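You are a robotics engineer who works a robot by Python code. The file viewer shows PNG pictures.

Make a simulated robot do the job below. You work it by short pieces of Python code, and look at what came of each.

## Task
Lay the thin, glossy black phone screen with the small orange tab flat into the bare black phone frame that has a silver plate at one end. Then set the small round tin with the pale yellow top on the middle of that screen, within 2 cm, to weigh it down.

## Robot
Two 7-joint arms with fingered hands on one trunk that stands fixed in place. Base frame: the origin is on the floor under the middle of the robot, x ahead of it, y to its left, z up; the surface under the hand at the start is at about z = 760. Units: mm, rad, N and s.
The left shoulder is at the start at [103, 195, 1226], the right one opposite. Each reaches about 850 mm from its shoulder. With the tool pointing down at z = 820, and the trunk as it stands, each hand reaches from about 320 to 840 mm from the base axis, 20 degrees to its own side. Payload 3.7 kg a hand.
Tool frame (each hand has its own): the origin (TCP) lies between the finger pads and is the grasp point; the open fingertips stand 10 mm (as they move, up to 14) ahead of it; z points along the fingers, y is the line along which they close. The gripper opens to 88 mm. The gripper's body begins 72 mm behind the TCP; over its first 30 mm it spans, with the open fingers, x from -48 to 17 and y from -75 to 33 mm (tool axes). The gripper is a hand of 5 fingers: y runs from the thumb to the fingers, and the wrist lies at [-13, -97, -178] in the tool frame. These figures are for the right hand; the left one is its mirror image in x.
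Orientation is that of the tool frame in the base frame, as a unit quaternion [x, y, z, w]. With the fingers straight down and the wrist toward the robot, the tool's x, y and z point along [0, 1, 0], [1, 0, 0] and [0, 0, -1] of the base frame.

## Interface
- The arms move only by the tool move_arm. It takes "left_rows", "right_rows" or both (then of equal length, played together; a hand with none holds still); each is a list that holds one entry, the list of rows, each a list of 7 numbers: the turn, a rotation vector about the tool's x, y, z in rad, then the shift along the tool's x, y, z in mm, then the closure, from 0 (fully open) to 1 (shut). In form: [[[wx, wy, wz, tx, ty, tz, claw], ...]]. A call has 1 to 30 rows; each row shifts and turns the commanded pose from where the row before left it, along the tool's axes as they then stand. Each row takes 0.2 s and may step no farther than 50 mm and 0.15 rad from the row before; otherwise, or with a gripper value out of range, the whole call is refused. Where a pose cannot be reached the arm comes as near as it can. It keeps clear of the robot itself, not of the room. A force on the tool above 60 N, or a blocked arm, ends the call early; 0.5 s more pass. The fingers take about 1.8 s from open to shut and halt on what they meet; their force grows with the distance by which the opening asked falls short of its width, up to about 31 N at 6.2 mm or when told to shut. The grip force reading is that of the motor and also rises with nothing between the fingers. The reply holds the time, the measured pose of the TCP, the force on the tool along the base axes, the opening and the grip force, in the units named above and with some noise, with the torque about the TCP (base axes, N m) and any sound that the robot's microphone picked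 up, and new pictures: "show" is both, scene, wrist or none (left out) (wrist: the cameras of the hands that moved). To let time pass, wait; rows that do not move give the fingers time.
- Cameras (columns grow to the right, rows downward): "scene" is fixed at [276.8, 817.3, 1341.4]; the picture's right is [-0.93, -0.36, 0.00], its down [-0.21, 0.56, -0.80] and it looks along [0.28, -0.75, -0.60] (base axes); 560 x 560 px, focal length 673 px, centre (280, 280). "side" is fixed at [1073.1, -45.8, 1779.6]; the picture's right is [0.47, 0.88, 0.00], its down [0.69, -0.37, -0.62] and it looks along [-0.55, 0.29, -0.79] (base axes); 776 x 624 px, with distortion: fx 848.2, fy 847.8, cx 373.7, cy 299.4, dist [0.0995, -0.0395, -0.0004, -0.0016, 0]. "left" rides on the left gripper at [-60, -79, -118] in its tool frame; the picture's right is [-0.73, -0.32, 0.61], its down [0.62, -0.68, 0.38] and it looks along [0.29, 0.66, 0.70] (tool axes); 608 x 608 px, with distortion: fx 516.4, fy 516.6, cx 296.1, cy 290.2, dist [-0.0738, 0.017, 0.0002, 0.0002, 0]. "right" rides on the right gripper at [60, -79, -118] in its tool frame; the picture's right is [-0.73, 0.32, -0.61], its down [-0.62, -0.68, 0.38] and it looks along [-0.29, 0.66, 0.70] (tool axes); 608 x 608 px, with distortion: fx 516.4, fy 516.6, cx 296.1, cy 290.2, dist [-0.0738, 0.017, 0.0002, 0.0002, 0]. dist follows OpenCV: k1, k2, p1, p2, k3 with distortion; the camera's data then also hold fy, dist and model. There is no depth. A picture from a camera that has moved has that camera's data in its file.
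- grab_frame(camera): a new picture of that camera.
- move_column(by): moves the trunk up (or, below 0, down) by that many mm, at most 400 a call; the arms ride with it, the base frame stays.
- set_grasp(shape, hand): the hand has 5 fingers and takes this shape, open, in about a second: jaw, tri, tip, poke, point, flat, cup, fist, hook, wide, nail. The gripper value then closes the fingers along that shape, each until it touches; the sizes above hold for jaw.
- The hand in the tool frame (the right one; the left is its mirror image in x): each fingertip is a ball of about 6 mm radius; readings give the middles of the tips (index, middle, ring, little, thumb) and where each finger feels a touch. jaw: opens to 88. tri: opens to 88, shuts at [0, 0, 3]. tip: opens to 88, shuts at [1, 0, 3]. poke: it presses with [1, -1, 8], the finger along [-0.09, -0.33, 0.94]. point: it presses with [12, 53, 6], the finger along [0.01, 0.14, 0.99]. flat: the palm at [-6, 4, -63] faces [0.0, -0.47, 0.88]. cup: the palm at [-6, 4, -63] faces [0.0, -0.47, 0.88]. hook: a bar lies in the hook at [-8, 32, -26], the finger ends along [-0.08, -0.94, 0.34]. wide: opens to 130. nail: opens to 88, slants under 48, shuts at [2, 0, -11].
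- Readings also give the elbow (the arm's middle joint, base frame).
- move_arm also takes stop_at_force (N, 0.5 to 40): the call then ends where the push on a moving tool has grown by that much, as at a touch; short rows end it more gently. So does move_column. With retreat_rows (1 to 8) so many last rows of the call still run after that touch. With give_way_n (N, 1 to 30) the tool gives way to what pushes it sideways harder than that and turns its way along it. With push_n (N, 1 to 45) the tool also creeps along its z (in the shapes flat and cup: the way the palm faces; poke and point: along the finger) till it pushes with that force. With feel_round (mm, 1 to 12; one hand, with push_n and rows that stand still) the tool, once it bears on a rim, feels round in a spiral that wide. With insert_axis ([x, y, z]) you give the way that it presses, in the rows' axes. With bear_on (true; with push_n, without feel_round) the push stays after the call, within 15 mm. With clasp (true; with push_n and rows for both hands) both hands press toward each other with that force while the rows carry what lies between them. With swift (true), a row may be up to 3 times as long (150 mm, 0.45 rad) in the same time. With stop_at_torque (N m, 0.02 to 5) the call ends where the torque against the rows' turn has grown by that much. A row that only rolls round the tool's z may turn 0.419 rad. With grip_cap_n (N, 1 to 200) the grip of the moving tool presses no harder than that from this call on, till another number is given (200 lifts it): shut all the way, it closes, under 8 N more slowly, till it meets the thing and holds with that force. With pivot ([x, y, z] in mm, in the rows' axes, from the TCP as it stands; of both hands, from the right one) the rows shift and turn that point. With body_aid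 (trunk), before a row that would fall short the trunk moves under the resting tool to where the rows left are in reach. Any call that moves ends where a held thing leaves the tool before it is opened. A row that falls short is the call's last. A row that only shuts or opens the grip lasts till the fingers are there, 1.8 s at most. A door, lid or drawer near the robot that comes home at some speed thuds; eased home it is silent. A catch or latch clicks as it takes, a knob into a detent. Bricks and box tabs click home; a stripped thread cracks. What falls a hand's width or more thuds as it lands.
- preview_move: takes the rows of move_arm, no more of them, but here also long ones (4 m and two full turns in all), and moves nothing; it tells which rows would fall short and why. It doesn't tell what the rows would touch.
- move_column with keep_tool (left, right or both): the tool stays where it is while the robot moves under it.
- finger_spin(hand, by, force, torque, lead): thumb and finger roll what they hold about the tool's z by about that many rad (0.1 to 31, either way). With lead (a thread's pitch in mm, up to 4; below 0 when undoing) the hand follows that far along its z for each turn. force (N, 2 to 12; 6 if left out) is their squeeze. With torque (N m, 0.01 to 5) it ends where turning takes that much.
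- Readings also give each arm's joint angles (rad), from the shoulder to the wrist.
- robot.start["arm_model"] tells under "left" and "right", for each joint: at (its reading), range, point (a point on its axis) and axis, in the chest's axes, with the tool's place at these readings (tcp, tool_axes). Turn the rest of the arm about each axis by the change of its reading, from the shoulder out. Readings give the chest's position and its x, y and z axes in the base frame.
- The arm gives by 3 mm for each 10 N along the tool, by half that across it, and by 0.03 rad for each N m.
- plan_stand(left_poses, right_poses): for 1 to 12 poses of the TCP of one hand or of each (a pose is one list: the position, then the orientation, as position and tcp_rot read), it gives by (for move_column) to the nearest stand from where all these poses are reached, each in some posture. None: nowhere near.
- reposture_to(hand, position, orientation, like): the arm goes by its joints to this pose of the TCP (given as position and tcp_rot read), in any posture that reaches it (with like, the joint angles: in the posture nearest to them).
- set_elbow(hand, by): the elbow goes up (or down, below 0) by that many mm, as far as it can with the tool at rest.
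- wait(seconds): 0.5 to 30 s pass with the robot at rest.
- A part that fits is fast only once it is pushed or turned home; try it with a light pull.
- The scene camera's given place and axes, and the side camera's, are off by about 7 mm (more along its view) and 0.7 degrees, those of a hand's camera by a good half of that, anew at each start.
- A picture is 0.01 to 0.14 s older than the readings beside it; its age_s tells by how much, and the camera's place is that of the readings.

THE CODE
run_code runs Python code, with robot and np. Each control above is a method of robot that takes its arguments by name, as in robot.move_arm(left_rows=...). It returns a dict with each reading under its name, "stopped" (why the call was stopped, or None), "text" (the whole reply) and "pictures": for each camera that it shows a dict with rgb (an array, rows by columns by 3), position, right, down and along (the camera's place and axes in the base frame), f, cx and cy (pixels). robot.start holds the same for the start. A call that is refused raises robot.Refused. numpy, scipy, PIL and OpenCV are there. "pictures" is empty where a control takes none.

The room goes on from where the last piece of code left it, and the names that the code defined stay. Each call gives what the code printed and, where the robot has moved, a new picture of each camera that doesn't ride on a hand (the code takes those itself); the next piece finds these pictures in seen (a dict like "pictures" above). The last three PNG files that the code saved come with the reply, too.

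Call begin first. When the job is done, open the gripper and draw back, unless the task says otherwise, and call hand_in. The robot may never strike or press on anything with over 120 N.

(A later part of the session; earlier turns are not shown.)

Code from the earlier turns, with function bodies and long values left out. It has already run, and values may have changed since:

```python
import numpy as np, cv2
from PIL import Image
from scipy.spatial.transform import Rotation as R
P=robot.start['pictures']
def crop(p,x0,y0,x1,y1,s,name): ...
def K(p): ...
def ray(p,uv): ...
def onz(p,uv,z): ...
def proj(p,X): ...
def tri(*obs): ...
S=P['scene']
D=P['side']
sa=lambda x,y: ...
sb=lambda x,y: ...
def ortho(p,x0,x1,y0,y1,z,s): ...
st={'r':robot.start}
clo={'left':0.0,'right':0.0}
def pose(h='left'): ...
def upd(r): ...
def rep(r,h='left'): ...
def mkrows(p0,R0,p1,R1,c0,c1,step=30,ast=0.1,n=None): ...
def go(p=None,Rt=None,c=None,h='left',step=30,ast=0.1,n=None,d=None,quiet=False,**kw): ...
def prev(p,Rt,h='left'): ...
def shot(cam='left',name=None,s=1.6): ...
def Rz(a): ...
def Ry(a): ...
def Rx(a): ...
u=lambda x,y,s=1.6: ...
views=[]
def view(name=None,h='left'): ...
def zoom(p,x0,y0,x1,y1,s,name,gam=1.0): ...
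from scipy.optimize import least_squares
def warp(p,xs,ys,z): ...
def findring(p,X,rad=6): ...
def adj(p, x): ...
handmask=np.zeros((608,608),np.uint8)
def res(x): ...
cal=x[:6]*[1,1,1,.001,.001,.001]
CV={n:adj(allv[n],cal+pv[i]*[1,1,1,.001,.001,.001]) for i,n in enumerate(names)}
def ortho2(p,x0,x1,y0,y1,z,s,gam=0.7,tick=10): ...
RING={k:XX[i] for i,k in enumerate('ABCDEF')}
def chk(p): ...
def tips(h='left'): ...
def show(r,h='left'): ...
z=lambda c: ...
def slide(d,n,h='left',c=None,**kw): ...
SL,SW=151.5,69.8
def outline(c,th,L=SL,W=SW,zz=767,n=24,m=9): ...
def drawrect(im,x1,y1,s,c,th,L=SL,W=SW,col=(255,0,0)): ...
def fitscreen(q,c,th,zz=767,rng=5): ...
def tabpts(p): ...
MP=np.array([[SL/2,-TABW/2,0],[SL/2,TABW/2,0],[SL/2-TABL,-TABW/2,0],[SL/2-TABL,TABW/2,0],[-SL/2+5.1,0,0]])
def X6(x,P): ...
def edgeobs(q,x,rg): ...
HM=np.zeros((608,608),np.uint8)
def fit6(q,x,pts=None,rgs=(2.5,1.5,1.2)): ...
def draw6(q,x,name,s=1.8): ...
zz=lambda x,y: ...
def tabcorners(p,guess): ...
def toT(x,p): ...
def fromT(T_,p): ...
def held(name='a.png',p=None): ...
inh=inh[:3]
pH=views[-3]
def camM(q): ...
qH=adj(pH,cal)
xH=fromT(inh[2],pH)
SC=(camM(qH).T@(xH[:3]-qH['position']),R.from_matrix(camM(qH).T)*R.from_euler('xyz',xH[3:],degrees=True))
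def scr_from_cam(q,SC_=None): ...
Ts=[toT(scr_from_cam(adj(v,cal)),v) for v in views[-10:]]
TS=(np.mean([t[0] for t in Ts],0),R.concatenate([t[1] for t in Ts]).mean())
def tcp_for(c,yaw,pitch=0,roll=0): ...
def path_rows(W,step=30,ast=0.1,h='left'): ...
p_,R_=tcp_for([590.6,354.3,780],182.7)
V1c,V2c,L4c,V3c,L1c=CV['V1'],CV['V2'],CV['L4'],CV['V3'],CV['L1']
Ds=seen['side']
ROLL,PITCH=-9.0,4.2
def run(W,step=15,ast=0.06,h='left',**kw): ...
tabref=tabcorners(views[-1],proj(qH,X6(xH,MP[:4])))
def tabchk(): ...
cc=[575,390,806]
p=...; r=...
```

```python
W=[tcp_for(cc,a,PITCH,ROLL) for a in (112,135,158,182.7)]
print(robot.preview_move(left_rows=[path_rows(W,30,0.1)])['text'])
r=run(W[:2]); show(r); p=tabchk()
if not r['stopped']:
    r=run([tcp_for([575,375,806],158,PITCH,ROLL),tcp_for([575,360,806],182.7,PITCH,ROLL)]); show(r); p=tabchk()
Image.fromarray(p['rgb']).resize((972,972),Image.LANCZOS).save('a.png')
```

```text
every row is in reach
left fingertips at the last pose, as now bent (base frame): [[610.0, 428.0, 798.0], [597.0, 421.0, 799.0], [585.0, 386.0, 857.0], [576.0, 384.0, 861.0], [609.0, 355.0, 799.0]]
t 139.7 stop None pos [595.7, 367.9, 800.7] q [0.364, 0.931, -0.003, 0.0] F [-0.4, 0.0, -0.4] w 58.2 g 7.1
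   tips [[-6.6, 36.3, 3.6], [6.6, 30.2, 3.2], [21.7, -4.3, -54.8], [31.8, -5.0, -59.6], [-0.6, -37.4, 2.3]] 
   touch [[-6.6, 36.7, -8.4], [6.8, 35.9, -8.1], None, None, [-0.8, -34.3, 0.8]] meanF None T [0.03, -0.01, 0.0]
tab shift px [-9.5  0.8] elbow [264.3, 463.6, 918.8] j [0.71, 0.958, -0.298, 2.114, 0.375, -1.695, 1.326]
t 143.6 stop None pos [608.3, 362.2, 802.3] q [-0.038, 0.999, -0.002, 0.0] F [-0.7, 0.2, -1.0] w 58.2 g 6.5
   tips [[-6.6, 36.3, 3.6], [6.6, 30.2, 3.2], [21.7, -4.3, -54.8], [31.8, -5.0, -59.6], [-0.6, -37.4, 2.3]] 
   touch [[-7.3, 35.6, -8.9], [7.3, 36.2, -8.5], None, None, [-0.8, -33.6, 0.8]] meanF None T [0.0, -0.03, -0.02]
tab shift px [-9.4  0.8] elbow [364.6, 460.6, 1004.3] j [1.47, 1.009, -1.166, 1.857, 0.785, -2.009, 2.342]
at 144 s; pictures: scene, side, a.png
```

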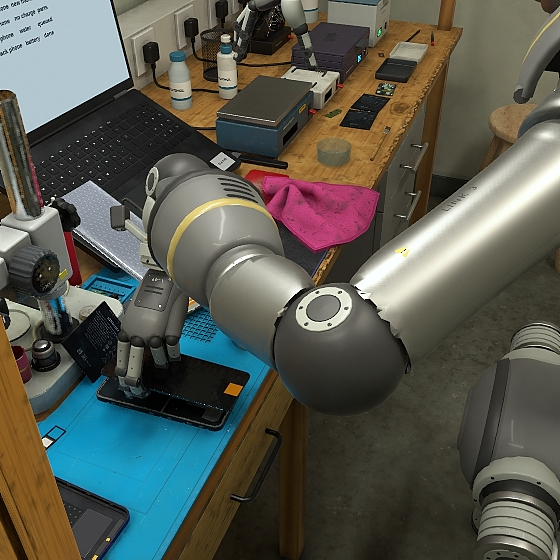

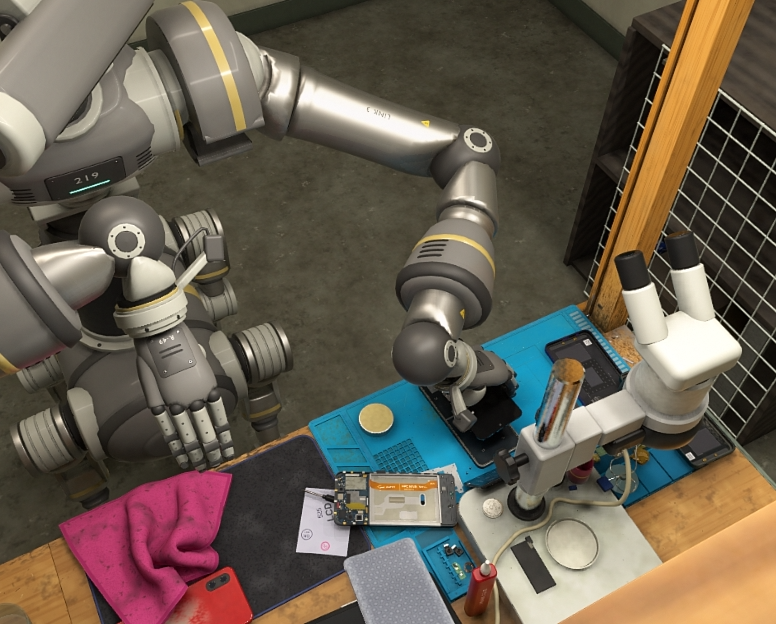

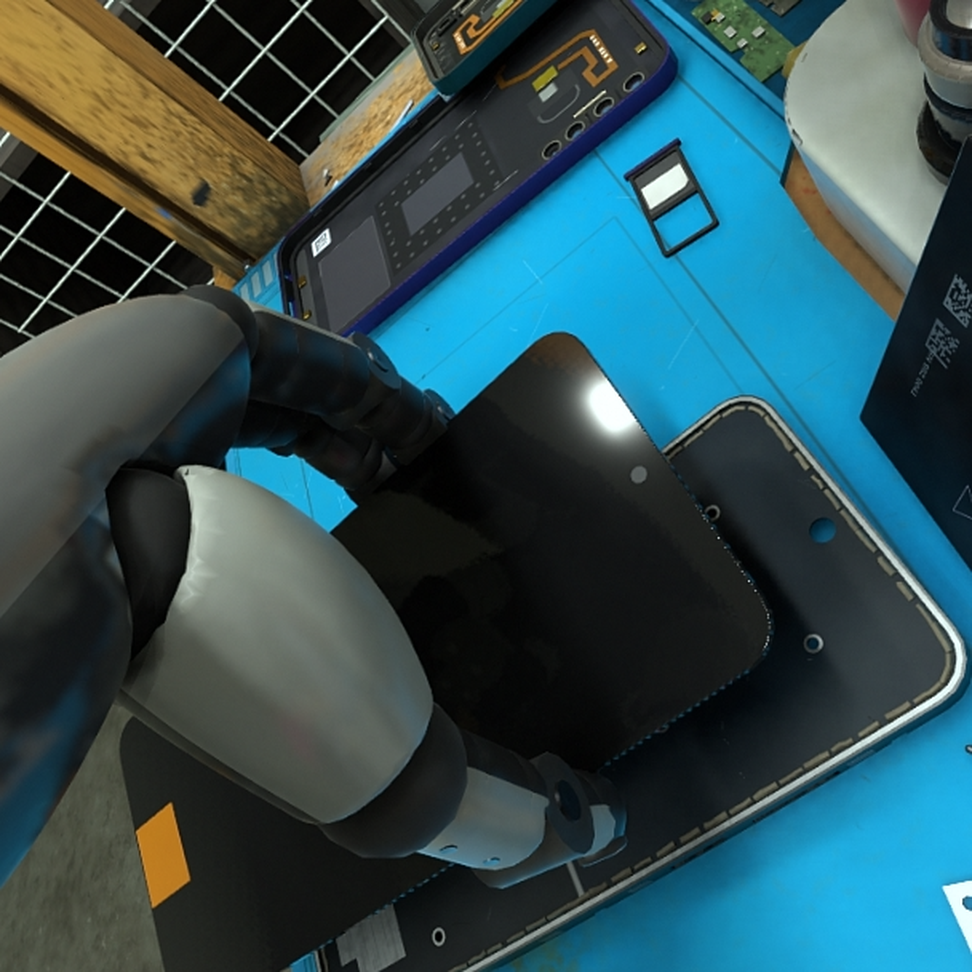

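```python
r=upd(robot.move_column(by=45,keep_tool='both')); show(r); print(r['left_elbow'],r['left_joint angles'])
p=tabchk()
# ---- reference patches on the frame floor, for locating the camera against the frame
ZF=770.9
def patch(q,X,h,s=6):
    g=np.arange(-h,h+.01,1/s);return warp(q,X[0]+g,X[1]+g,X[2]).astype(np.float32).mean(2)
FC=np.array([590.6,354.3]);FY=2.7
def fr(a,b,zz_=ZF): 
    t=np.radians(FY);return np.array([FC[0]+a*np.cos(t)-b*np.sin(t),FC[1]+a*np.sin(t)+b*np.cos(t),zz_])
FEAT=[(RING[k].copy(),4,'V3' if k!='B' else 'L4') for k in 'ABCDEF']
FEAT+=[(np.array([660.6,358.2,ZF]),4,'V3')]
FEAT+=[(np.array([*xy,ZF]),4,'V3') for xy in ((540,324.5),(540,337.5),(526,326),(537,378),(538,365.5),(565.5,343),(565,363),(531.5,363),(524.5,342.5),(519,374),(585.5,323),(582,385))]
def locate(p,prior=None,mask=None,verbose=True,rad=5):
    q=adj(p,cal) if prior is None else prior
    for it in range(2):
        O=[]
        for X,h,n in FEAT:
            uv=proj(q,X)[0]
            if uv.min()<12 or uv.max()>np.min(p['rgb'].shape[:2])-12: continue
            if mask is not None and mask[int(uv[1]),int(uv[0])]: continue
            m=cv2.matchTemplate(patch(q,X,h+rad),patch(CV[n],X,h),cv2.TM_CCOEFF_NORMED);i,j=np.unravel_index(m.argmax(),m.shape)
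            if m.max()>.72: O.append((X,proj(q,X+[i/6-rad,j/6-rad,0])[0]))
        if not O: print('no features');return q
        XO=np.array([o[0] for o in O]);UO=np.array([o[1] for o in O]);q0=adj(p,cal)
        s=least_squares(lambda y:np.r_[((proj(adj(q0,y*[1,1,1,.001,.001,.001]),XO)-UO)/.4).ravel(),y/[1,1,1,2.5,2.5,2.5]],np.zeros(6),loss='soft_l1')
        q=adj(q0,s.x*[1,1,1,.001,.001,.001]);rad=2
    if verbose: print('locate n',len(O),'corr',s.x,'res px',np.round(np.abs(s.fun[:-6]).max()*.4,2))
    return q
TH=1.8
def edgeobs2(q,x,rg,hm):
    img=q['rgb'].astype(np.float32);P,N=outline([0,0],0,L=SL,W=SW,n=44);t=np.arange(-rg,rg+.01,.1);E=[]
    cam=R.from_euler('xyz',x[3:],degrees=True).inv().apply(q['position']-x[:3])
    for p_,n_ in zip(P,N):
        zz_=-TH if (cam[:2]-p_)@n_>0 else 0
        W=X6(x,np.c_[p_+np.outer(t,n_),np.full(len(t),zz_)]);uv=proj(q,W).astype(np.float32)
        if uv.min()<2 or uv.max()>605: continue
        m=uv[len(t)//2].astype(int)
        if hm is not None and hm[m[1],m[0]]: continue
        v=cv2.remap(img,uv[None,:,0],uv[None,:,1],cv2.INTER_LINEAR)[0]
        a,b=v[:4].mean(0),v[-4:].mean(0);d=b-a
        if np.linalg.norm(d)<18 or a.max()>110 or d.sum()<0: continue
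        s=(v-a)@d/(d@d);j=np.argmax(s>.5);E.append((np.r_[p_,zz_],n_,uv[j]))
    return E
def blob(p,uv,w=9):
    x0,y0=int(round(uv[0]))-w,int(round(uv[1]))-w;a=p['rgb'][y0:y0+2*w+1,x0:x0+2*w+1].astype(float).mean(2)
    d=np.abs(a-np.median(np.r_[a[0],a[-1],a[:,0],a[:,-1]]));m=d>d.max()*.5;yy,xx=np.nonzero(m);return np.array([x0+xx.mean(),y0+yy.mean()])
def fit6b(q,x,pts,hm=HM,rgs=(2.0,1.2)):
    x=np.array(x,float);ids=list(pts);U0=np.array([pts[i] for i in ids])
    x=least_squares(lambda y:np.r_[(proj(q,X6(y,MP[ids]))-U0).ravel(),(y-x)*.5],x).x
    for rg in rgs:
        E=edgeobs2(q,x,rg,hm);P=np.array([e[0] for e in E]);Tn=np.array([[-e[1][1],e[1][0],0] for e in E]);U=np.array([e[2] for e in E])
        def f(y):
            a=proj(q,X6(y,P));b=proj(q,X6(y,P+Tn))-a;b/=np.linalg.norm(b,axis=1)[:,None]
            return np.r_[(U-a)[:,0]*b[:,1]-(U-a)[:,1]*b[:,0],(proj(q,X6(y,MP[ids]))-U0).ravel()*1.5]
        s=least_squares(f,x,loss='cauchy',f_scale=.7);x=s.x
    return x,len(E),np.round(np.median(np.abs(s.fun)),2),np.round(s.fun[-2*len(ids):]/1.5,1)
# check the screen's size from the calibrated views of it lying on the mat
for n in ('L1','L2','V1','V2','V3','V4','V5'):
    x=np.array([574,445,767,0,0,0.]);E=edgeobs2(CV[n],x,2.5,handmask);o={}
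    for P_,n_,uv in E: o.setdefault(tuple(n_.round().astype(int).tolist()),[]).append(onz(CV[n],uv,767+P_[2])[0 if abs(n_[0])>.5 else 1])
    print(n,{k:round(float(np.median(v)),2) for k,v in o.items()})
def measure(p,name='a.png'):
    global SC
    q=locate(p,mask=HM);x=scr_from_cam(q)
    g=tabcorners(p,proj(q,X6(x,MP[:4])));pts={i:g[i] for i in range(4)}
    pts[4]=blob(p,blob(p,proj(q,X6(x,MP[4:]))[0],12))
    x,n,e,rs=fit6b(q,x,pts);print('screen',x,n,e,rs)
    SC=(camM(q).T@(x[:3]-q['position']),R.from_matrix(camM(q).T)*R.from_euler('xyz',x[3:],degrees=True))
    C=X6(x,np.array([[a*SL/2,b*SW/2,-TH] for a in(1,-1) for b in(1,-1)]))
    Cf=Rz(-FY).apply(C-[*FC,ZF]);print('bottom corners in frame axes (tab-thumb, tab-finger, hole-thumb, hole-finger)\n',Cf)
    if name: draw6(q,x,name,1.6)
    return q,x
q,x=measure(p)
```

```text
t 145.5 stop None pos [608.2, 361.9, 801.9] q [-0.038, 0.999, -0.001, 0.0] F [-0.3, -0.3, 0.2] w 58.2 g 6.8
   tips [[-6.6, 36.3, 3.6], [6.6, 30.2, 3.2], [21.7, -4.3, -54.8], [31.8, -5.0, -59.6], [-0.6, -37.4, 2.3]] 
   touch [[-6.9, 35.5, -9.7], [6.2, 35.6, -8.4], None, None, [0.1, -33.8, 0.4]] meanF None T [-0.03, -0.02, -0.02]
[353.3, 436.8, 1036.6] [1.356, 0.901, -1.271, 1.632, 0.742, -1.871, 2.311]
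tab shift px [-9.4  0.6] elbow [353.3, 436.8, 1036.6] j [1.356, 0.902, -1.271, 1.632, 0.742, -1.871, 2.311]
L1 {(0, -1): 410.3, (0, 1): 480.05, (-1, 0): 497.65, (1, 0): 649.95}
L2 {(0, -1): 410.3, (0, 1): 480.2, (-1, 0): 496.95, (1, 0): 650.25}
V1 {(0, -1): 410.6, (0, 1): 480.7, (-1, 0): 498.15, (1, 0): 650.95}
V2 {(0, 1): 480.6, (0, -1): 410.5, (1, 0): 650.85, (-1, 0): 498.15}
V3 {(0, -1): 410.1, (-1, 0): 497.95}
V4 {(0, -1): 410.1, (-1, 0): 499.45, (1, 0): 650.05}
V5 {(0, -1): 409.9, (1, 0): 649.8}
locate n 1 corr [-0.3  0.1 -0.1 -0.2 -0.3  0.2] res px 0.01
screen [ 573.8  361.1  808.4   -9.     2.3 -177.5] 30 0.23 [-2.   0.2 -0.7  0.4  0.4 -1.9  0.7 -0.2 -0.1  0.4]
bottom corners in frame axes (tab-thumb, tab-finger, hole-thumb, hole-finger)
 [[-91.9 -26.3  27.2]
 [-92.1  42.6  38.1]
 [ 59.5 -26.8  33.4]
 [ 59.2  42.1  44.3]]
at 146 s; pictures: scene, side, a.png
```

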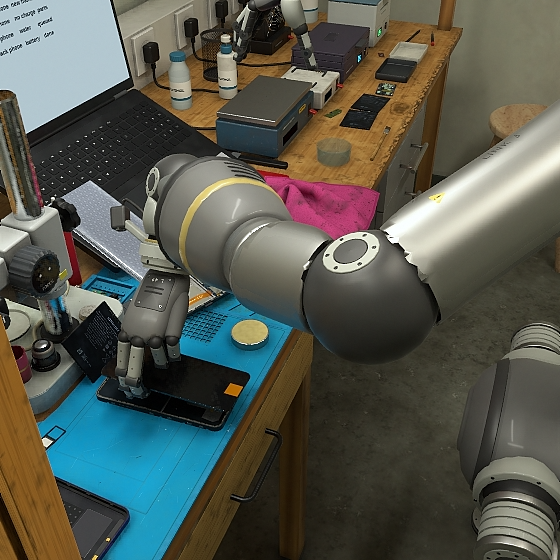

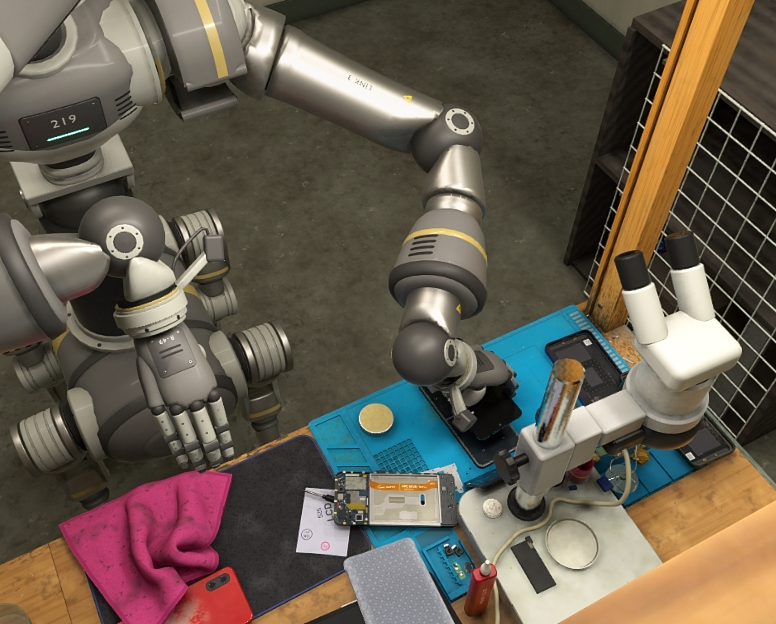

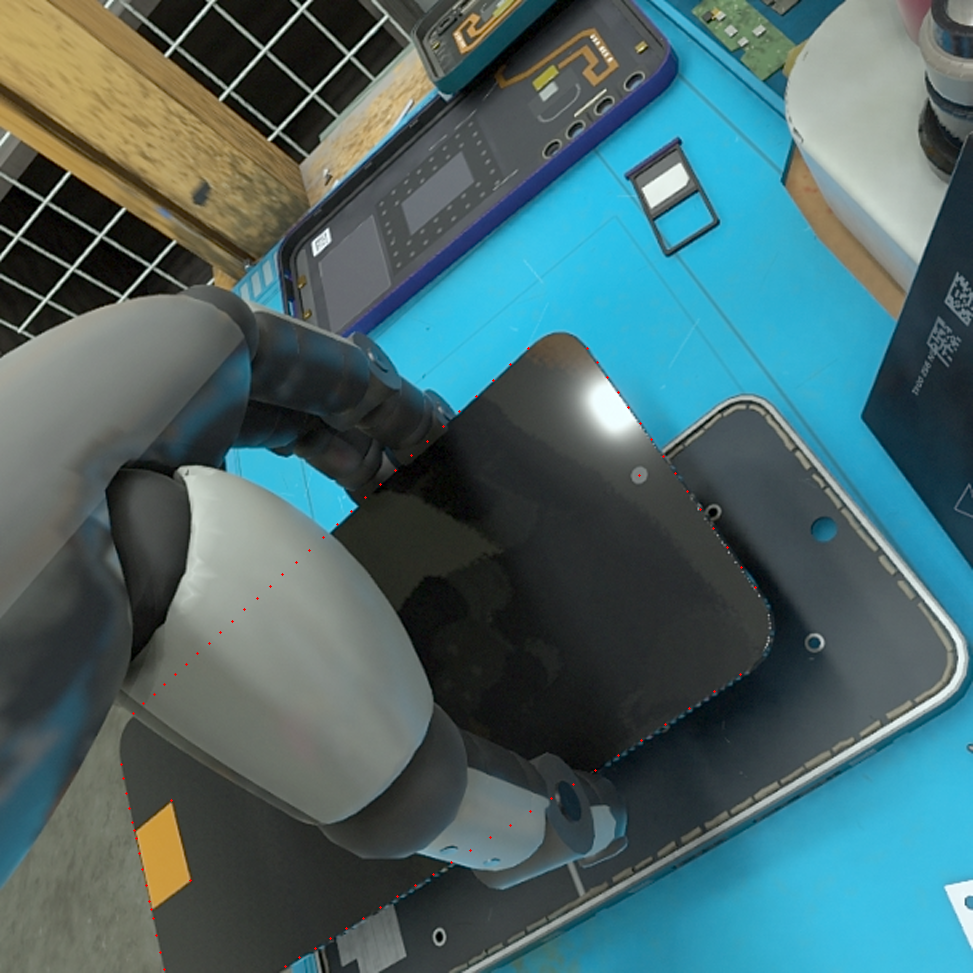

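```python
SL,SW=152.0,70.0
MP=np.array([[SL/2,-9.1,0],[SL/2,9.1,0],[SL/2-15.7,-9.1,0],[SL/2-15.7,9.1,0],[-SL/2+5.1,0,0]])
def frame_edges(q,fx,hm,rg=2.0):
    c,th,L_,W_,zt=fx[:2],fx[2],fx[3],fx[4],fx[5]
    P,N=outline([0,0],0,L=L_,W=W_,n=40,m=11);x=np.r_[c,zt,0,0,th];t=np.arange(-rg,rg+.01,.05);E=[]
    cam=Rz(-th).apply(q['position']-x[:3]);img=q['rgb'].astype(np.float32)
    for p_,n_ in zip(P,N):
        if (cam[:2]-p_)@n_>-5: continue
        uv=proj(q,X6(x,np.c_[p_+np.outer(t,n_),np.zeros(len(t))])).astype(np.float32)
        if uv.min()<2 or uv.max()>605 or hm[int(uv[len(t)//2,1]),int(uv[len(t)//2,0])]: continue
        v=cv2.remap(img,uv[None,:,0],uv[None,:,1],cv2.INTER_LINEAR)[0];v=v[:,2]-v[:,0]
        if v[-5:].mean()<100 or v[:5].mean()>50: continue
        j=np.argmax(v>(v[-5:].mean()+v[:5].mean())/2);E.append((p_/[L_/2,W_/2],n_,uv[j]))
    return E
fx=np.array([590.6,354.3,2.7,156.5,74,772.0])
for n,qq in CV.items():
    E=frame_edges(qq,fx,handmask);o={}
    for P_,n_,uv in E:
        w=Rz(-FY).apply(onz(qq,uv,772.0)-[*FC,0]);o.setdefault(tuple(n_.round().astype(int).tolist()),[]).append(w[:2])
    cam=Rz(-FY).apply(qq['position']-[*FC,772])
    s=''
    for k,v in o.items():
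        v=np.array(v);a=0 if k[0] else 1
        if len(v)>4: s+=f' {k}: {np.median(v[:,a]):.2f} slope {np.degrees(np.polyfit(v[:,1-a],v[:,a],1)[0]):.2f} n{len(v)} tan {(np.median(v[:,a])-cam[a])/cam[2]:.2f};'
    print(n,s)
zoom(p,430,230,608,480,5,'a.png',0.7)
```

```text
L1  (0, -1): -36.90 slope 0.34 n39 tan -0.10; (0, 1): 36.85 slope 0.30 n40 tan 0.11; (1, 0): 78.02 slope -0.10 n18 tan 1.01;
L2  (0, -1): -36.90 slope 0.39 n37 tan -0.13; (0, 1): 36.85 slope 0.34 n40 tan 0.17; (1, 0): 78.00 slope 0.18 n12 tan 1.22;
L3  (0, 1): 37.12 slope 0.41 n16 tan 0.44; (1, 0): 78.00 slope 0.42 n5 tan 1.70;
L4  (0, 1): 36.90 slope 0.38 n23 tan 0.52; (1, 0): 77.75 slope 0.27 n6 tan 1.10;
V1  (0, -1): -36.78 slope 0.46 n26 tan -0.77;
V2  (0, -1): -36.95 slope 0.41 n39 tan -0.27; (0, 1): 36.88 slope 0.40 n40 tan 0.49;
V3  (0, -1): -36.85 slope 0.36 n39 tan -0.49;
V4  (0, -1): -37.02 slope 0.35 n28 tan -0.65;
V5  (0, -1): -37.00 slope 0.31 n29 tan -0.84;
at 146 s; pictures: a.png
```

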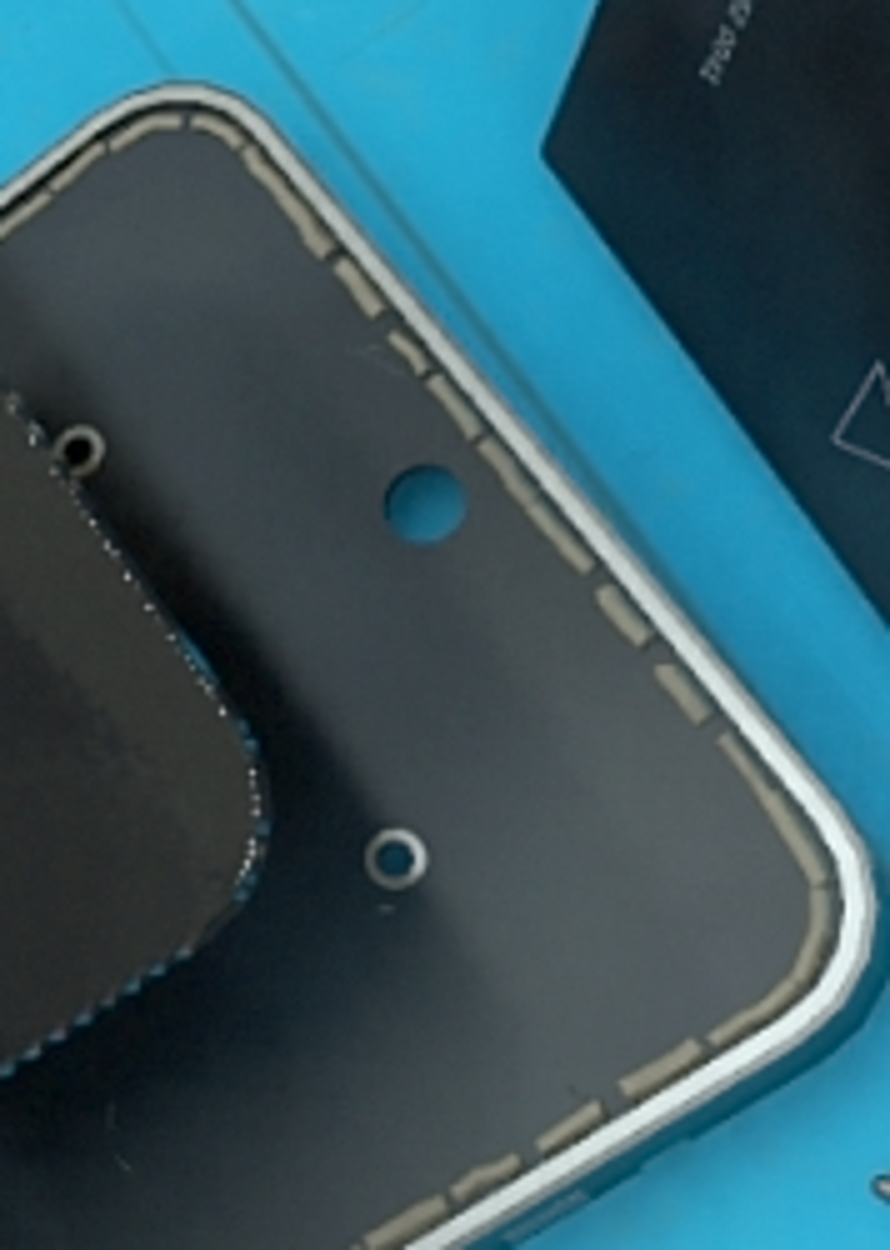

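```python
FY=3.07;FC=np.array([590.5,354.3]);FL,FW=156.2,73.8
def fortho(q,a0,a1,b0,b1,zz_,s,gam=.7):
    aa=a1-(np.arange(int((a1-a0)*s))+.5)/s;bb=b1-(np.arange(int((b1-b0)*s))+.5)/s
    Bb,Aa=np.meshgrid(bb,aa);W=Rz(FY).apply(np.c_[Aa.ravel(),Bb.ravel(),np.zeros(Aa.size)])+[*FC,zz_]
    uv=proj(q,W).reshape(Aa.shape+(2,)).astype(np.float32)
    im=cv2.remap(q['rgb'],uv[...,0],uv[...,1],cv2.INTER_CUBIC);return ((im/255.)**gam*255).astype(np.uint8).copy()
def prof(q,side,rng,zz_=772):
    t=np.arange(-6,2.01,.25)
    o=[]
    for s in np.linspace(*rng,30):
        if side=='far': W=np.c_[FL/2+t,np.full(len(t),s)]
        if side=='near': W=np.c_[-FL/2-t,np.full(len(t),s)]
        if side=='right': W=np.c_[np.full(len(t),s),-FW/2-t]
        if side=='left': W=np.c_[np.full(len(t),s),FW/2+t]
        uv=proj(q,Rz(FY).apply(np.c_[W,np.zeros(len(t))])+[*FC,zz_]).astype(np.float32)
        o.append(cv2.remap(q['rgb'][...,0].astype(np.float32),uv[None,:,0],uv[None,:,1],cv2.INTER_LINEAR)[0])
    return t,np.median(o,0)
import PIL.ImageDraw as ID
im=Image.new('RGB',(900,900),'white');d=ID.Draw(im)
for k,(nm,qq,sd,rg) in enumerate([('now far',q,'far',(-25,25)),('now right',q,'right',(10,60)),('V3 near',CV['V3'],'near',(-25,25)),('V3 right',CV['V3'],'right',(-60,0)),('V3 left',CV['V3'],'left',(-60,0)),('V5 near',CV['V5'],'near',(-25,25)),('V5 left',CV['V5'],'left',(-60,-10)),('L4 right',CV['L4'],'right',(-60,0)),('L4 near',CV['L4'],'near',(-25,20))]):
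    t,v=prof(qq,sd,rg);ox,oy=(k%3)*300,(k//3)*300
    for g in range(-6,3): d.line([(ox+10+(g+6)*35,oy+10),(ox+10+(g+6)*35,oy+280)],fill='gray' if g else 'red');d.text((ox+8+(g+6)*35,oy+283),str(g),fill='black')
    d.line([(ox+10+(a+6)*35,oy+280-b) for a,b in zip(t,v)],fill='blue',width=2);d.text((ox+20,oy+10),nm,fill='black')
im.save('a.png')
```

```text
at 146 s; pictures: a.png
```

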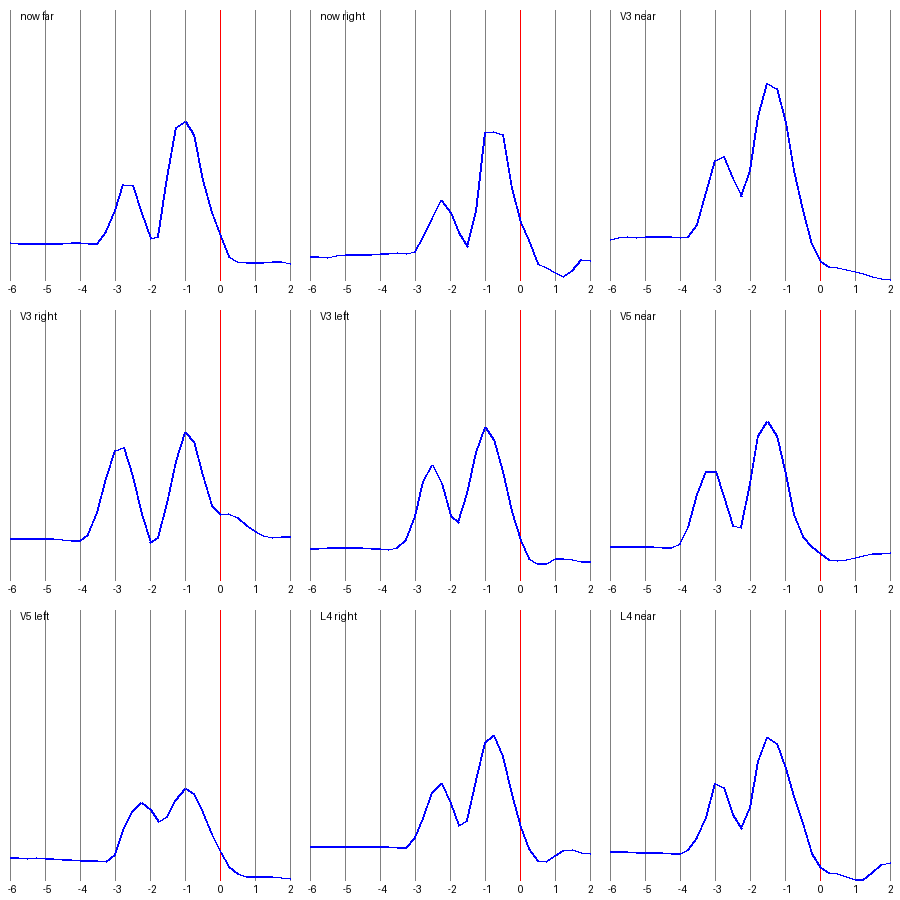

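```python
FL=155.7;FC=np.array([590.75,354.3])
MATF=[(np.array([*xy,765.3]),5,None) for xy in ((662,471.5),)]
def occl(q,x,grow=7):
    m=HM.copy();P=np.array([[a*SL/2,b*SW/2,0] for a,b in((1,1),(1,-1),(-1,-1),(-1,1))])
    Pd=np.concatenate([np.linspace(P[i],P[(i+1)%4],12) for i in range(4)])
    s=np.zeros_like(m);cv2.fillPoly(s,[proj(q,X6(x,Pd)).astype(np.int32)],255)
    return m|cv2.dilate(s,np.ones((grow,grow)))
def locate(p,xs=None,hm=None,verbose=True):
    q0=adj(p,cal);q=q0;sc=np.array([1,1,1,.001,.001,.001]);img=p['rgb'][...,0].astype(np.float32)
    for it,(rad,rg) in enumerate(((4,2.2),(1.5,1.0),(1.5,.8))):
        mask=hm if xs is None else occl(q,xs(q))
        O=[]
        for X,h,n in FEAT:
            uv=proj(q,X)[0]
            if uv.min()<12 or uv.max()>595 or mask[int(uv[1]),int(uv[0])]: continue
            m=cv2.matchTemplate(patch(q,X,h+rad),patch(CV[n],X,h),cv2.TM_CCOEFF_NORMED);i,j=np.unravel_index(m.argmax(),m.shape)
            if m.max()>.6: O.append((X,proj(q,X+[i/6-rad,j/6-rad,0])[0]))
        P,N=outline(FC,FY,L=FL-1.8,W=FW-1.8,n=40,m=9);t=np.arange(-rg-.4,rg+.41,.1);E=[]
        for p_,n_ in zip(P,N):
            uv=proj(q,np.c_[p_+np.outer(t,n_),np.full(len(t),772.)]).astype(np.float32)
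            if uv.min()<2 or uv.max()>605 or mask[uv[:,1].astype(int),uv[:,0].astype(int)].any(): continue
            v=cv2.remap(img,uv[None,:,0],uv[None,:,1],cv2.INTER_LINEAR)[0];v=np.convolve(v,np.ones(9)/9,'same');j=v[4:-4].argmax()+4
            if v[j]>70 and 4<j<len(t)-5: E.append((np.r_[p_,772.],np.r_[-n_[1],n_[0],0],uv[j]))
        XO=np.array([o[0] for o in O]).reshape(-1,3);UO=np.array([o[1] for o in O]).reshape(-1,2)
        PE,TE,UE=[np.array([e[i] for e in E]) for i in range(3)]
        def f(y):
            qq=adj(q0,y*sc);o=[y/[1,1,1,2,2,2]]
            if len(O):o.append(((proj(qq,XO)-UO)/.5).ravel())
            if len(E):
                a=proj(qq,PE);b=proj(qq,PE+TE)-a;b/=np.linalg.norm(b,axis=1)[:,None];o.append(((UE-a)[:,0]*b[:,1]-(UE-a)[:,1]*b[:,0])/.8)
            return np.concatenate(o)
        s=least_squares(f,np.zeros(6),loss='soft_l1');q=adj(q0,s.x*sc)
    if verbose: print('locate pts',len(O),'rim',len(E),'corr',s.x,'res',np.round(np.median(np.abs(s.fun[6:])),2))
    return q
def measure(p,name='a.png',refit=True):
    global SC
    q=locate(p,xs=scr_from_cam);x=scr_from_cam(q)
    if refit:
        g=tabcorners(p,proj(q,X6(x,MP[:4])));pts={i:g[i] for i in range(4)}
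        pts[4]=blob(p,blob(p,proj(q,X6(x,MP[4:]))[0],12))
        x,n,e,rs=fit6b(q,x,pts);print('screen',x,n,e,rs)
        SC=(camM(q).T@(x[:3]-q['position']),R.from_matrix(camM(q).T)*R.from_euler('xyz',x[3:],degrees=True))
    C=X6(x,np.array([[a*SL/2,b*SW/2,-TH] for a in(1,-1) for b in(1,-1)]))
    Cf=Rz(-FY).apply(C-[*FC,ZF]);print('corners (tab-thumb, tab-finger, hole-thumb, hole-finger)',Cf.tolist() and np.round(Cf,1).tolist())
    if name: draw6(q,x,name,1.6)
    return q,x,Cf
q,x,Cf=measure(p)
def corr(Cf,tt,hy,h):
    # put the tab-thumb corner at tt (height h) and the hole-thumb corner at y=hy
    yaw=np.degrees(np.arctan2((hy-tt[1])-(Cf[2,1]-Cf[0,1]),SL))
    c0=Rz(FY).apply(Cf[0])+[*FC,ZF];c1=Rz(FY).apply([*tt,h])+[*FC,ZF]
    p0,Ra=pose();return c1+Rz(yaw).apply(p0-c0),Rz(yaw)*Ra,yaw
p1,R1,yw=corr(Cf,(-75,-34),-34,10);print(p1,yw);prev(p1-[0,0,12],R1)
r=go(p1,R1,step=6,stop_at_force=4);print(r['left_elbow'],r['left_joint angles'])
p=view();q,x,Cf=measure(p)
```

```text
locate pts 1 rim 52 corr [-0.4 -0.1 -0.3 -0.2 -0.4 -0.6] res 0.01
screen [ 573.6  361.4  808.3   -9.     2.4 -177.4] 30 0.21 [-1.8  0.9 -0.8  0.4  0.6 -1.3  0.7 -0.3 -0.1  0.3]
corners (tab-thumb, tab-finger, hole-thumb, hole-finger) [[-92.6, -25.7, 27.0], [-92.5, 43.5, 38.0], [59.2, -26.9, 33.3], [59.4, 42.2, 44.3]]
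[625.8 355.5 785.5] 0.4786447011449013
every row is in reach
left fingertips at the last pose, as now bent (base frame): [[629.0, 391.0, 771.0], [616.0, 384.0, 771.0], [604.0, 349.0, 829.0], [595.0, 347.0, 833.0], [629.0, 318.0, 771.0]]
t 147.4 stop None pos [626.0, 353.0, 787.0] q [-0.042, 0.999, -0.002, 0.0] F [0.8, 0.2, -0.3] w 58.2 g 7.0
[365.3, 419.7, 1028.5] [1.356, 0.827, -1.276, 1.52, 0.717, -1.841, 2.295]
locate pts 0 rim 13 corr [-0.2 -0.3  0.2  0.4 -0.1  0.3] res 0.04
screen [ 592.9  353.   791.5   -9.7    3.3 -178. ] 20 0.08 [-1.9  0.1 -1.   0.3  0.2 -1.6  0.1 -0.1  0.1  4.9]
corners (tab-thumb, tab-finger, hole-thumb, hole-finger) [[-74.0, -34.2, 8.6], [-73.4, 34.8, 20.4], [77.7, -37.1, 17.3], [78.4, 32.0, 29.1]]
at 148 s; pictures: scene, side, a.png
```

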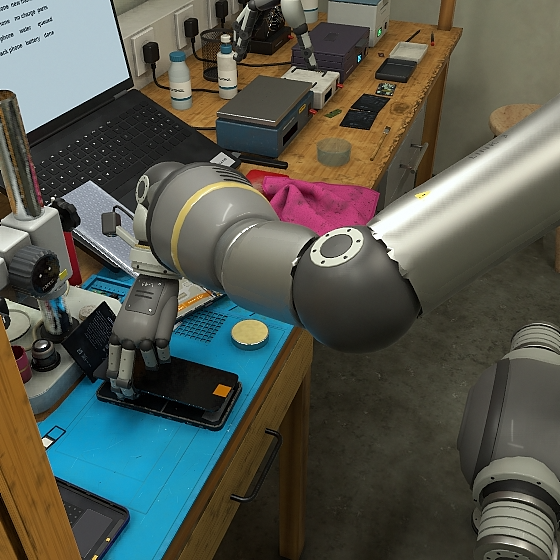

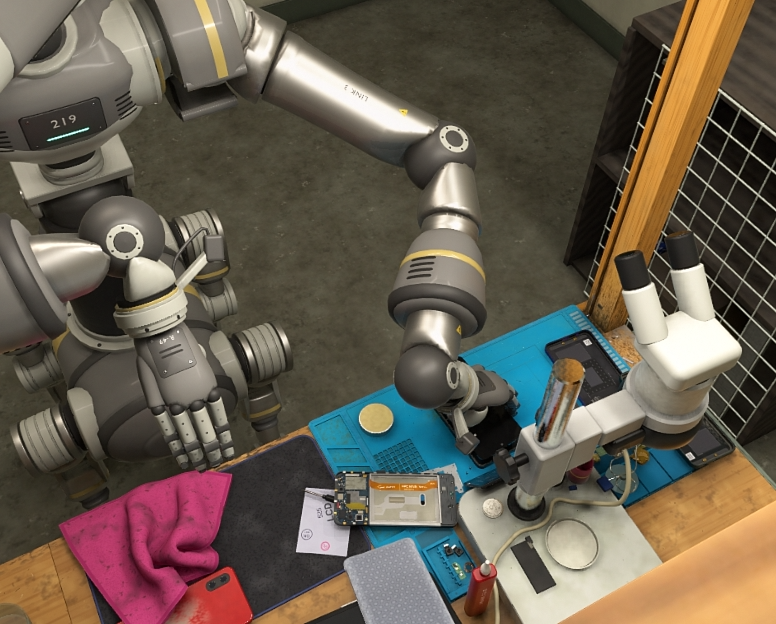

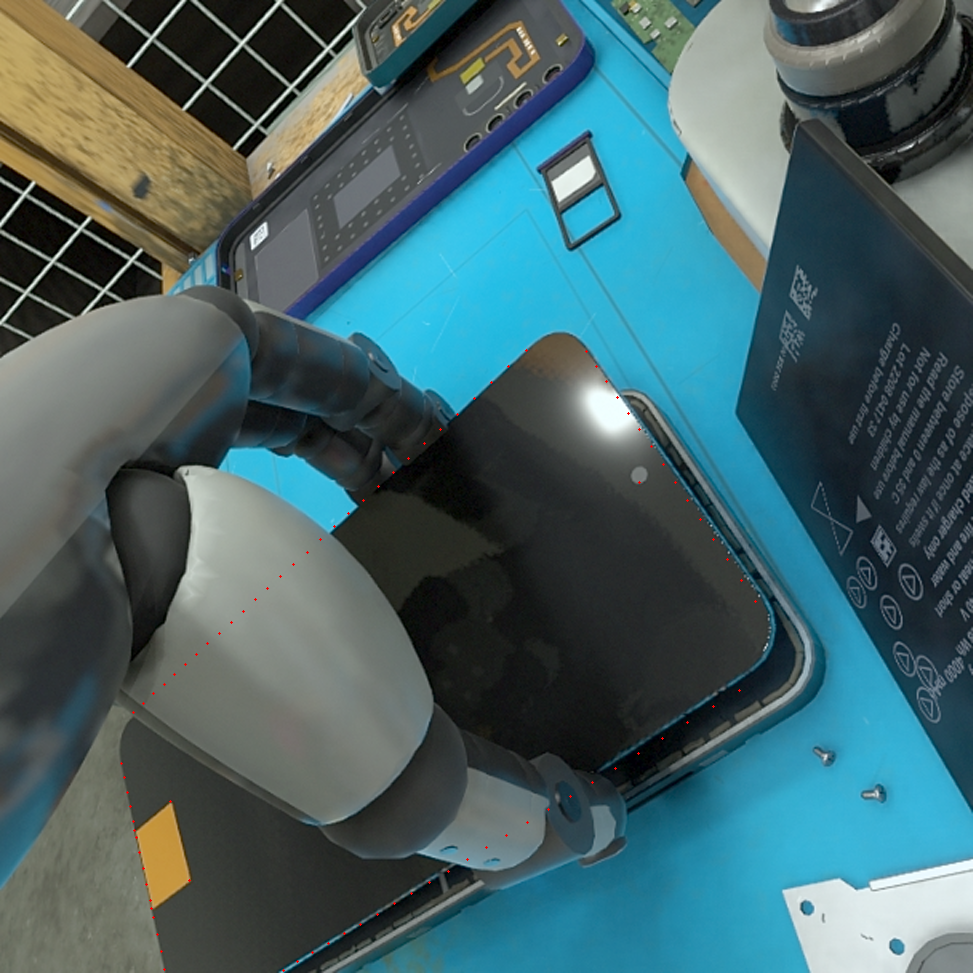

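```python
pprev=views[-2];pnow=views[-1]
SC=(camM(qH).T@(xH[:3]-qH['position']),R.from_matrix(camM(qH).T)*R.from_euler('xyz',xH[3:],degrees=True))
q,x,Cf=measure(pprev,None);q,x,Cf=measure(pprev,None)
def rrect(L_,W_,rad,n=8,k=40):
    o=[]
    for i,(a,b) in enumerate(((1,1),(-1,1),(-1,-1),(1,-1))):
        for t in np.linspace(0,90,n): o.append([a*(L_/2-rad)+rad*np.cos(np.radians(90*i+t)),b*(W_/2-rad)+rad*np.sin(np.radians(90*i+t))])
    o=np.array(o);out=[]
    for i in range(len(o)):
        a,b=o[i],o[(i+1)%len(o)];m=max(1,int(np.linalg.norm(b-a)/2));out+=[a+(b-a)*j/m for j in range(m)]
    return np.array(out)
def overlay(q,x,box,s,gam=.6,frame=True):
    x0,y0,x1,y1=box;im=cv2.resize(((q['rgb'][y0:y1,x0:x1]/255.)**gam*255).astype(np.uint8),None,fx=s,fy=s,interpolation=cv2.INTER_CUBIC)
    def dots(W,col):
        for a in proj(q,W): cv2.circle(im,tuple(int(round((v+.5)*s-.5)) for v in a-[x0,y0]),1,col,-1)
    if x is not None:
        P=rrect(SL,SW,7);dots(X6(x,np.r_[np.c_[P,np.zeros(len(P))],MP]),(255,0,0))
    if frame:
        P=rrect(FL-1.8,FW-1.8,8);dots(X6(np.r_[FC,772,0,0,FY],np.c_[P,np.zeros(len(P))]),(0,255,0))
    return im
q,x,Cf=measure(pnow,None,refit=False)
Image.fromarray(overlay(q,x,(270,190,540,530),3.5)).save('a.png')
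Image.fromarray(overlay(q,x,(60,420,330,608),4)).save('b.png')
```

```text
locate pts 1 rim 52 corr [-0.4 -0.1 -0.2 -0.1 -0.4 -0.6] res 0.01
screen [ 573.6  361.4  808.3   -9.     2.4 -177.4] 30 0.22 [-1.9  0.8 -0.8  0.3  0.5 -1.4  0.7 -0.4 -0.2  0.3]
corners (tab-thumb, tab-finger, hole-thumb, hole-finger) [[-92.6, -25.6, 27.0], [-92.5, 43.5, 38.0], [59.2, -26.9, 33.3], [59.4, 42.2, 44.3]]
locate pts 1 rim 52 corr [-0.4 -0.1 -0.3 -0.2 -0.4 -0.6] res 0.01
screen [ 573.6  361.4  808.3   -9.     2.4 -177.4] 30 0.24 [-1.9  0.8 -0.8  0.3  0.5 -1.4  0.7 -0.4 -0.1  0.3]
corners (tab-thumb, tab-finger, hole-thumb, hole-finger) [[-92.6, -25.6, 27.0], [-92.5, 43.5, 38.0], [59.2, -26.9, 33.3], [59.3, 42.2, 44.3]]
locate pts 0 rim 13 corr [-0.2 -0.3  0.2  0.4 -0.1  0.3] res 0.04
corners (tab-thumb, tab-finger, hole-thumb, hole-finger) [[-73.5, -34.5, 9.0], [-74.0, 34.7, 20.0], [78.4, -34.4, 15.5], [77.9, 34.7, 26.5]]
at 148 s; pictures: a.png, b.png
```

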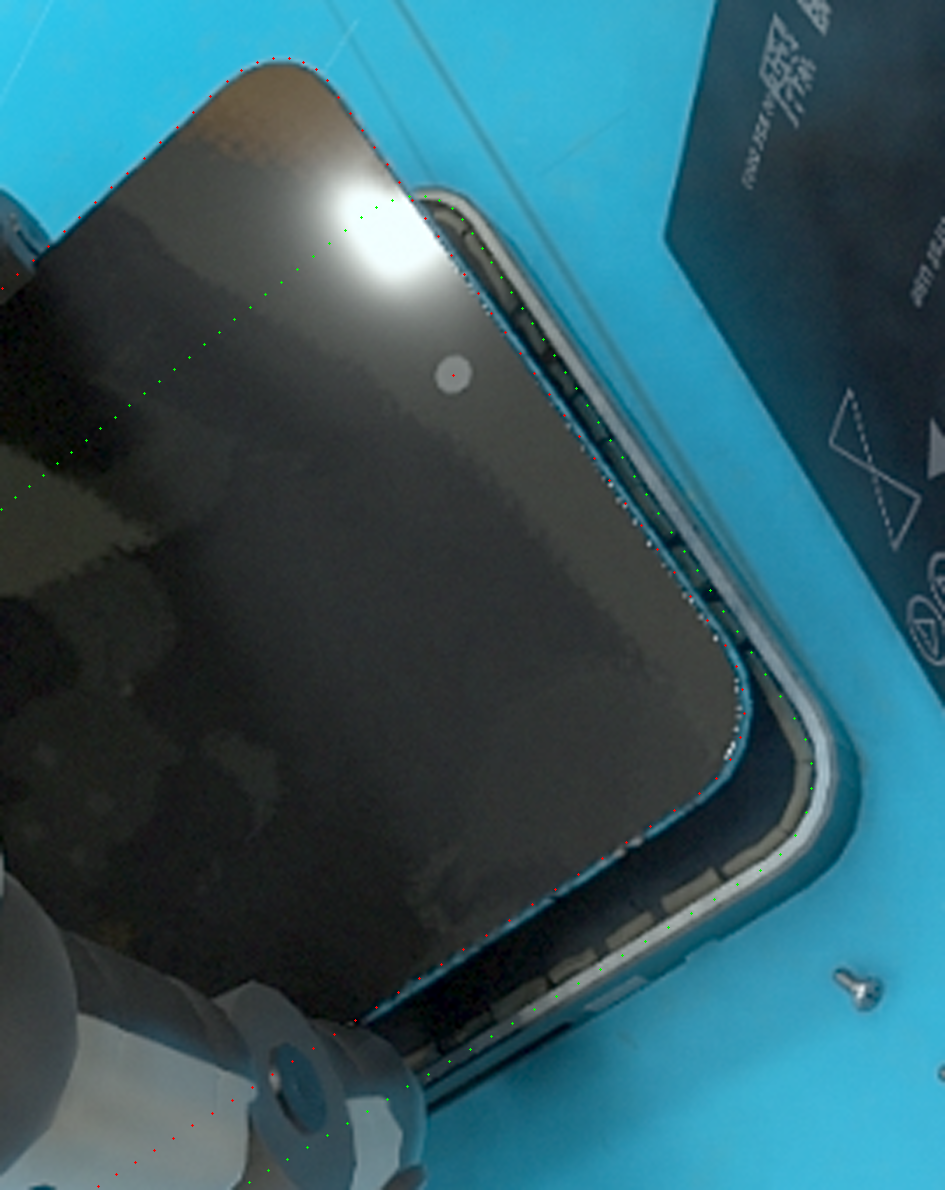

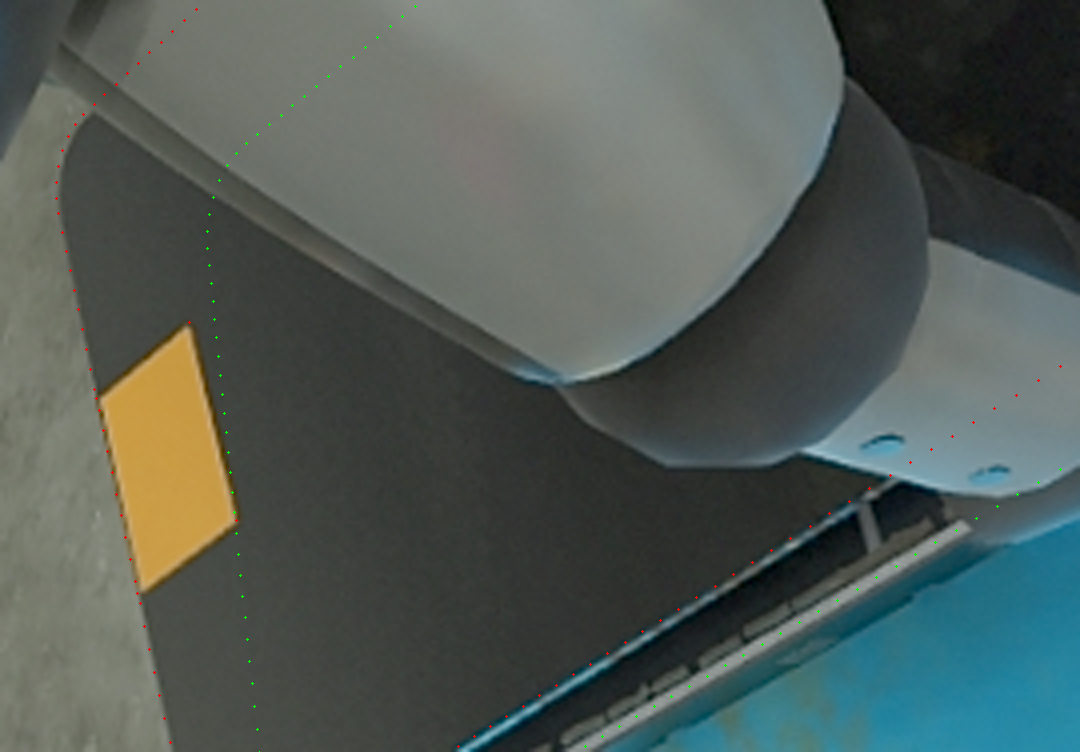

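```python
qprev=locate(pprev,xs=scr_from_cam);CV['P']=qprev
for uv,zz_,h in ((u(615,218),765.3,6),(u(530,265),765.3,6),(u(668,250),766,5),(u(715,222),766,5),(u(682,345),765.3,8)):
    FEAT.append((onz(qprev,uv,zz_),h,'P'))
for uv in (u(570,331),u(585,310)):  # the two loose screws, seen in L4
    X=onz(CV['L4'],uv,766.3);print(X);FEAT.append((X,3.5,'L4'))
def occl(q,x,grow=3):
    m=HM.copy();P=rrect(SL,SW,7)
    s=np.zeros_like(m)
    for zz_ in (0,-TH): cv2.fillPoly(s,[proj(q,X6(x,np.c_[P,np.full(len(P),zz_)])).round().astype(np.int32)],255)
    return m|cv2.dilate(s,np.ones((grow,grow)))
q,x,Cf=measure(pnow,None,refit=False)
Image.fromarray(overlay(q,x,(270,190,540,530),3.5)).save('a.png')
Image.fromarray(overlay(q,x,(60,420,330,608),4)).save('b.png')
```

```text
locate pts 1 rim 52 corr [-0.4 -0.1 -0.3 -0.2 -0.4 -0.6] res 0.01
[662.2 312.8 766.3]
[665.  304.2 766.3]
locate pts 4 rim 24 corr [-1.4  0.  -0.6  0.5 -0.5  0.1] res 0.01
corners (tab-thumb, tab-finger, hole-thumb, hole-finger) [[-74.3, -34.8, 10.2], [-74.9, 34.3, 21.2], [77.5, -34.7, 16.7], [77.0, 34.4, 27.6]]
at 148 s; pictures: a.png, b.png
```

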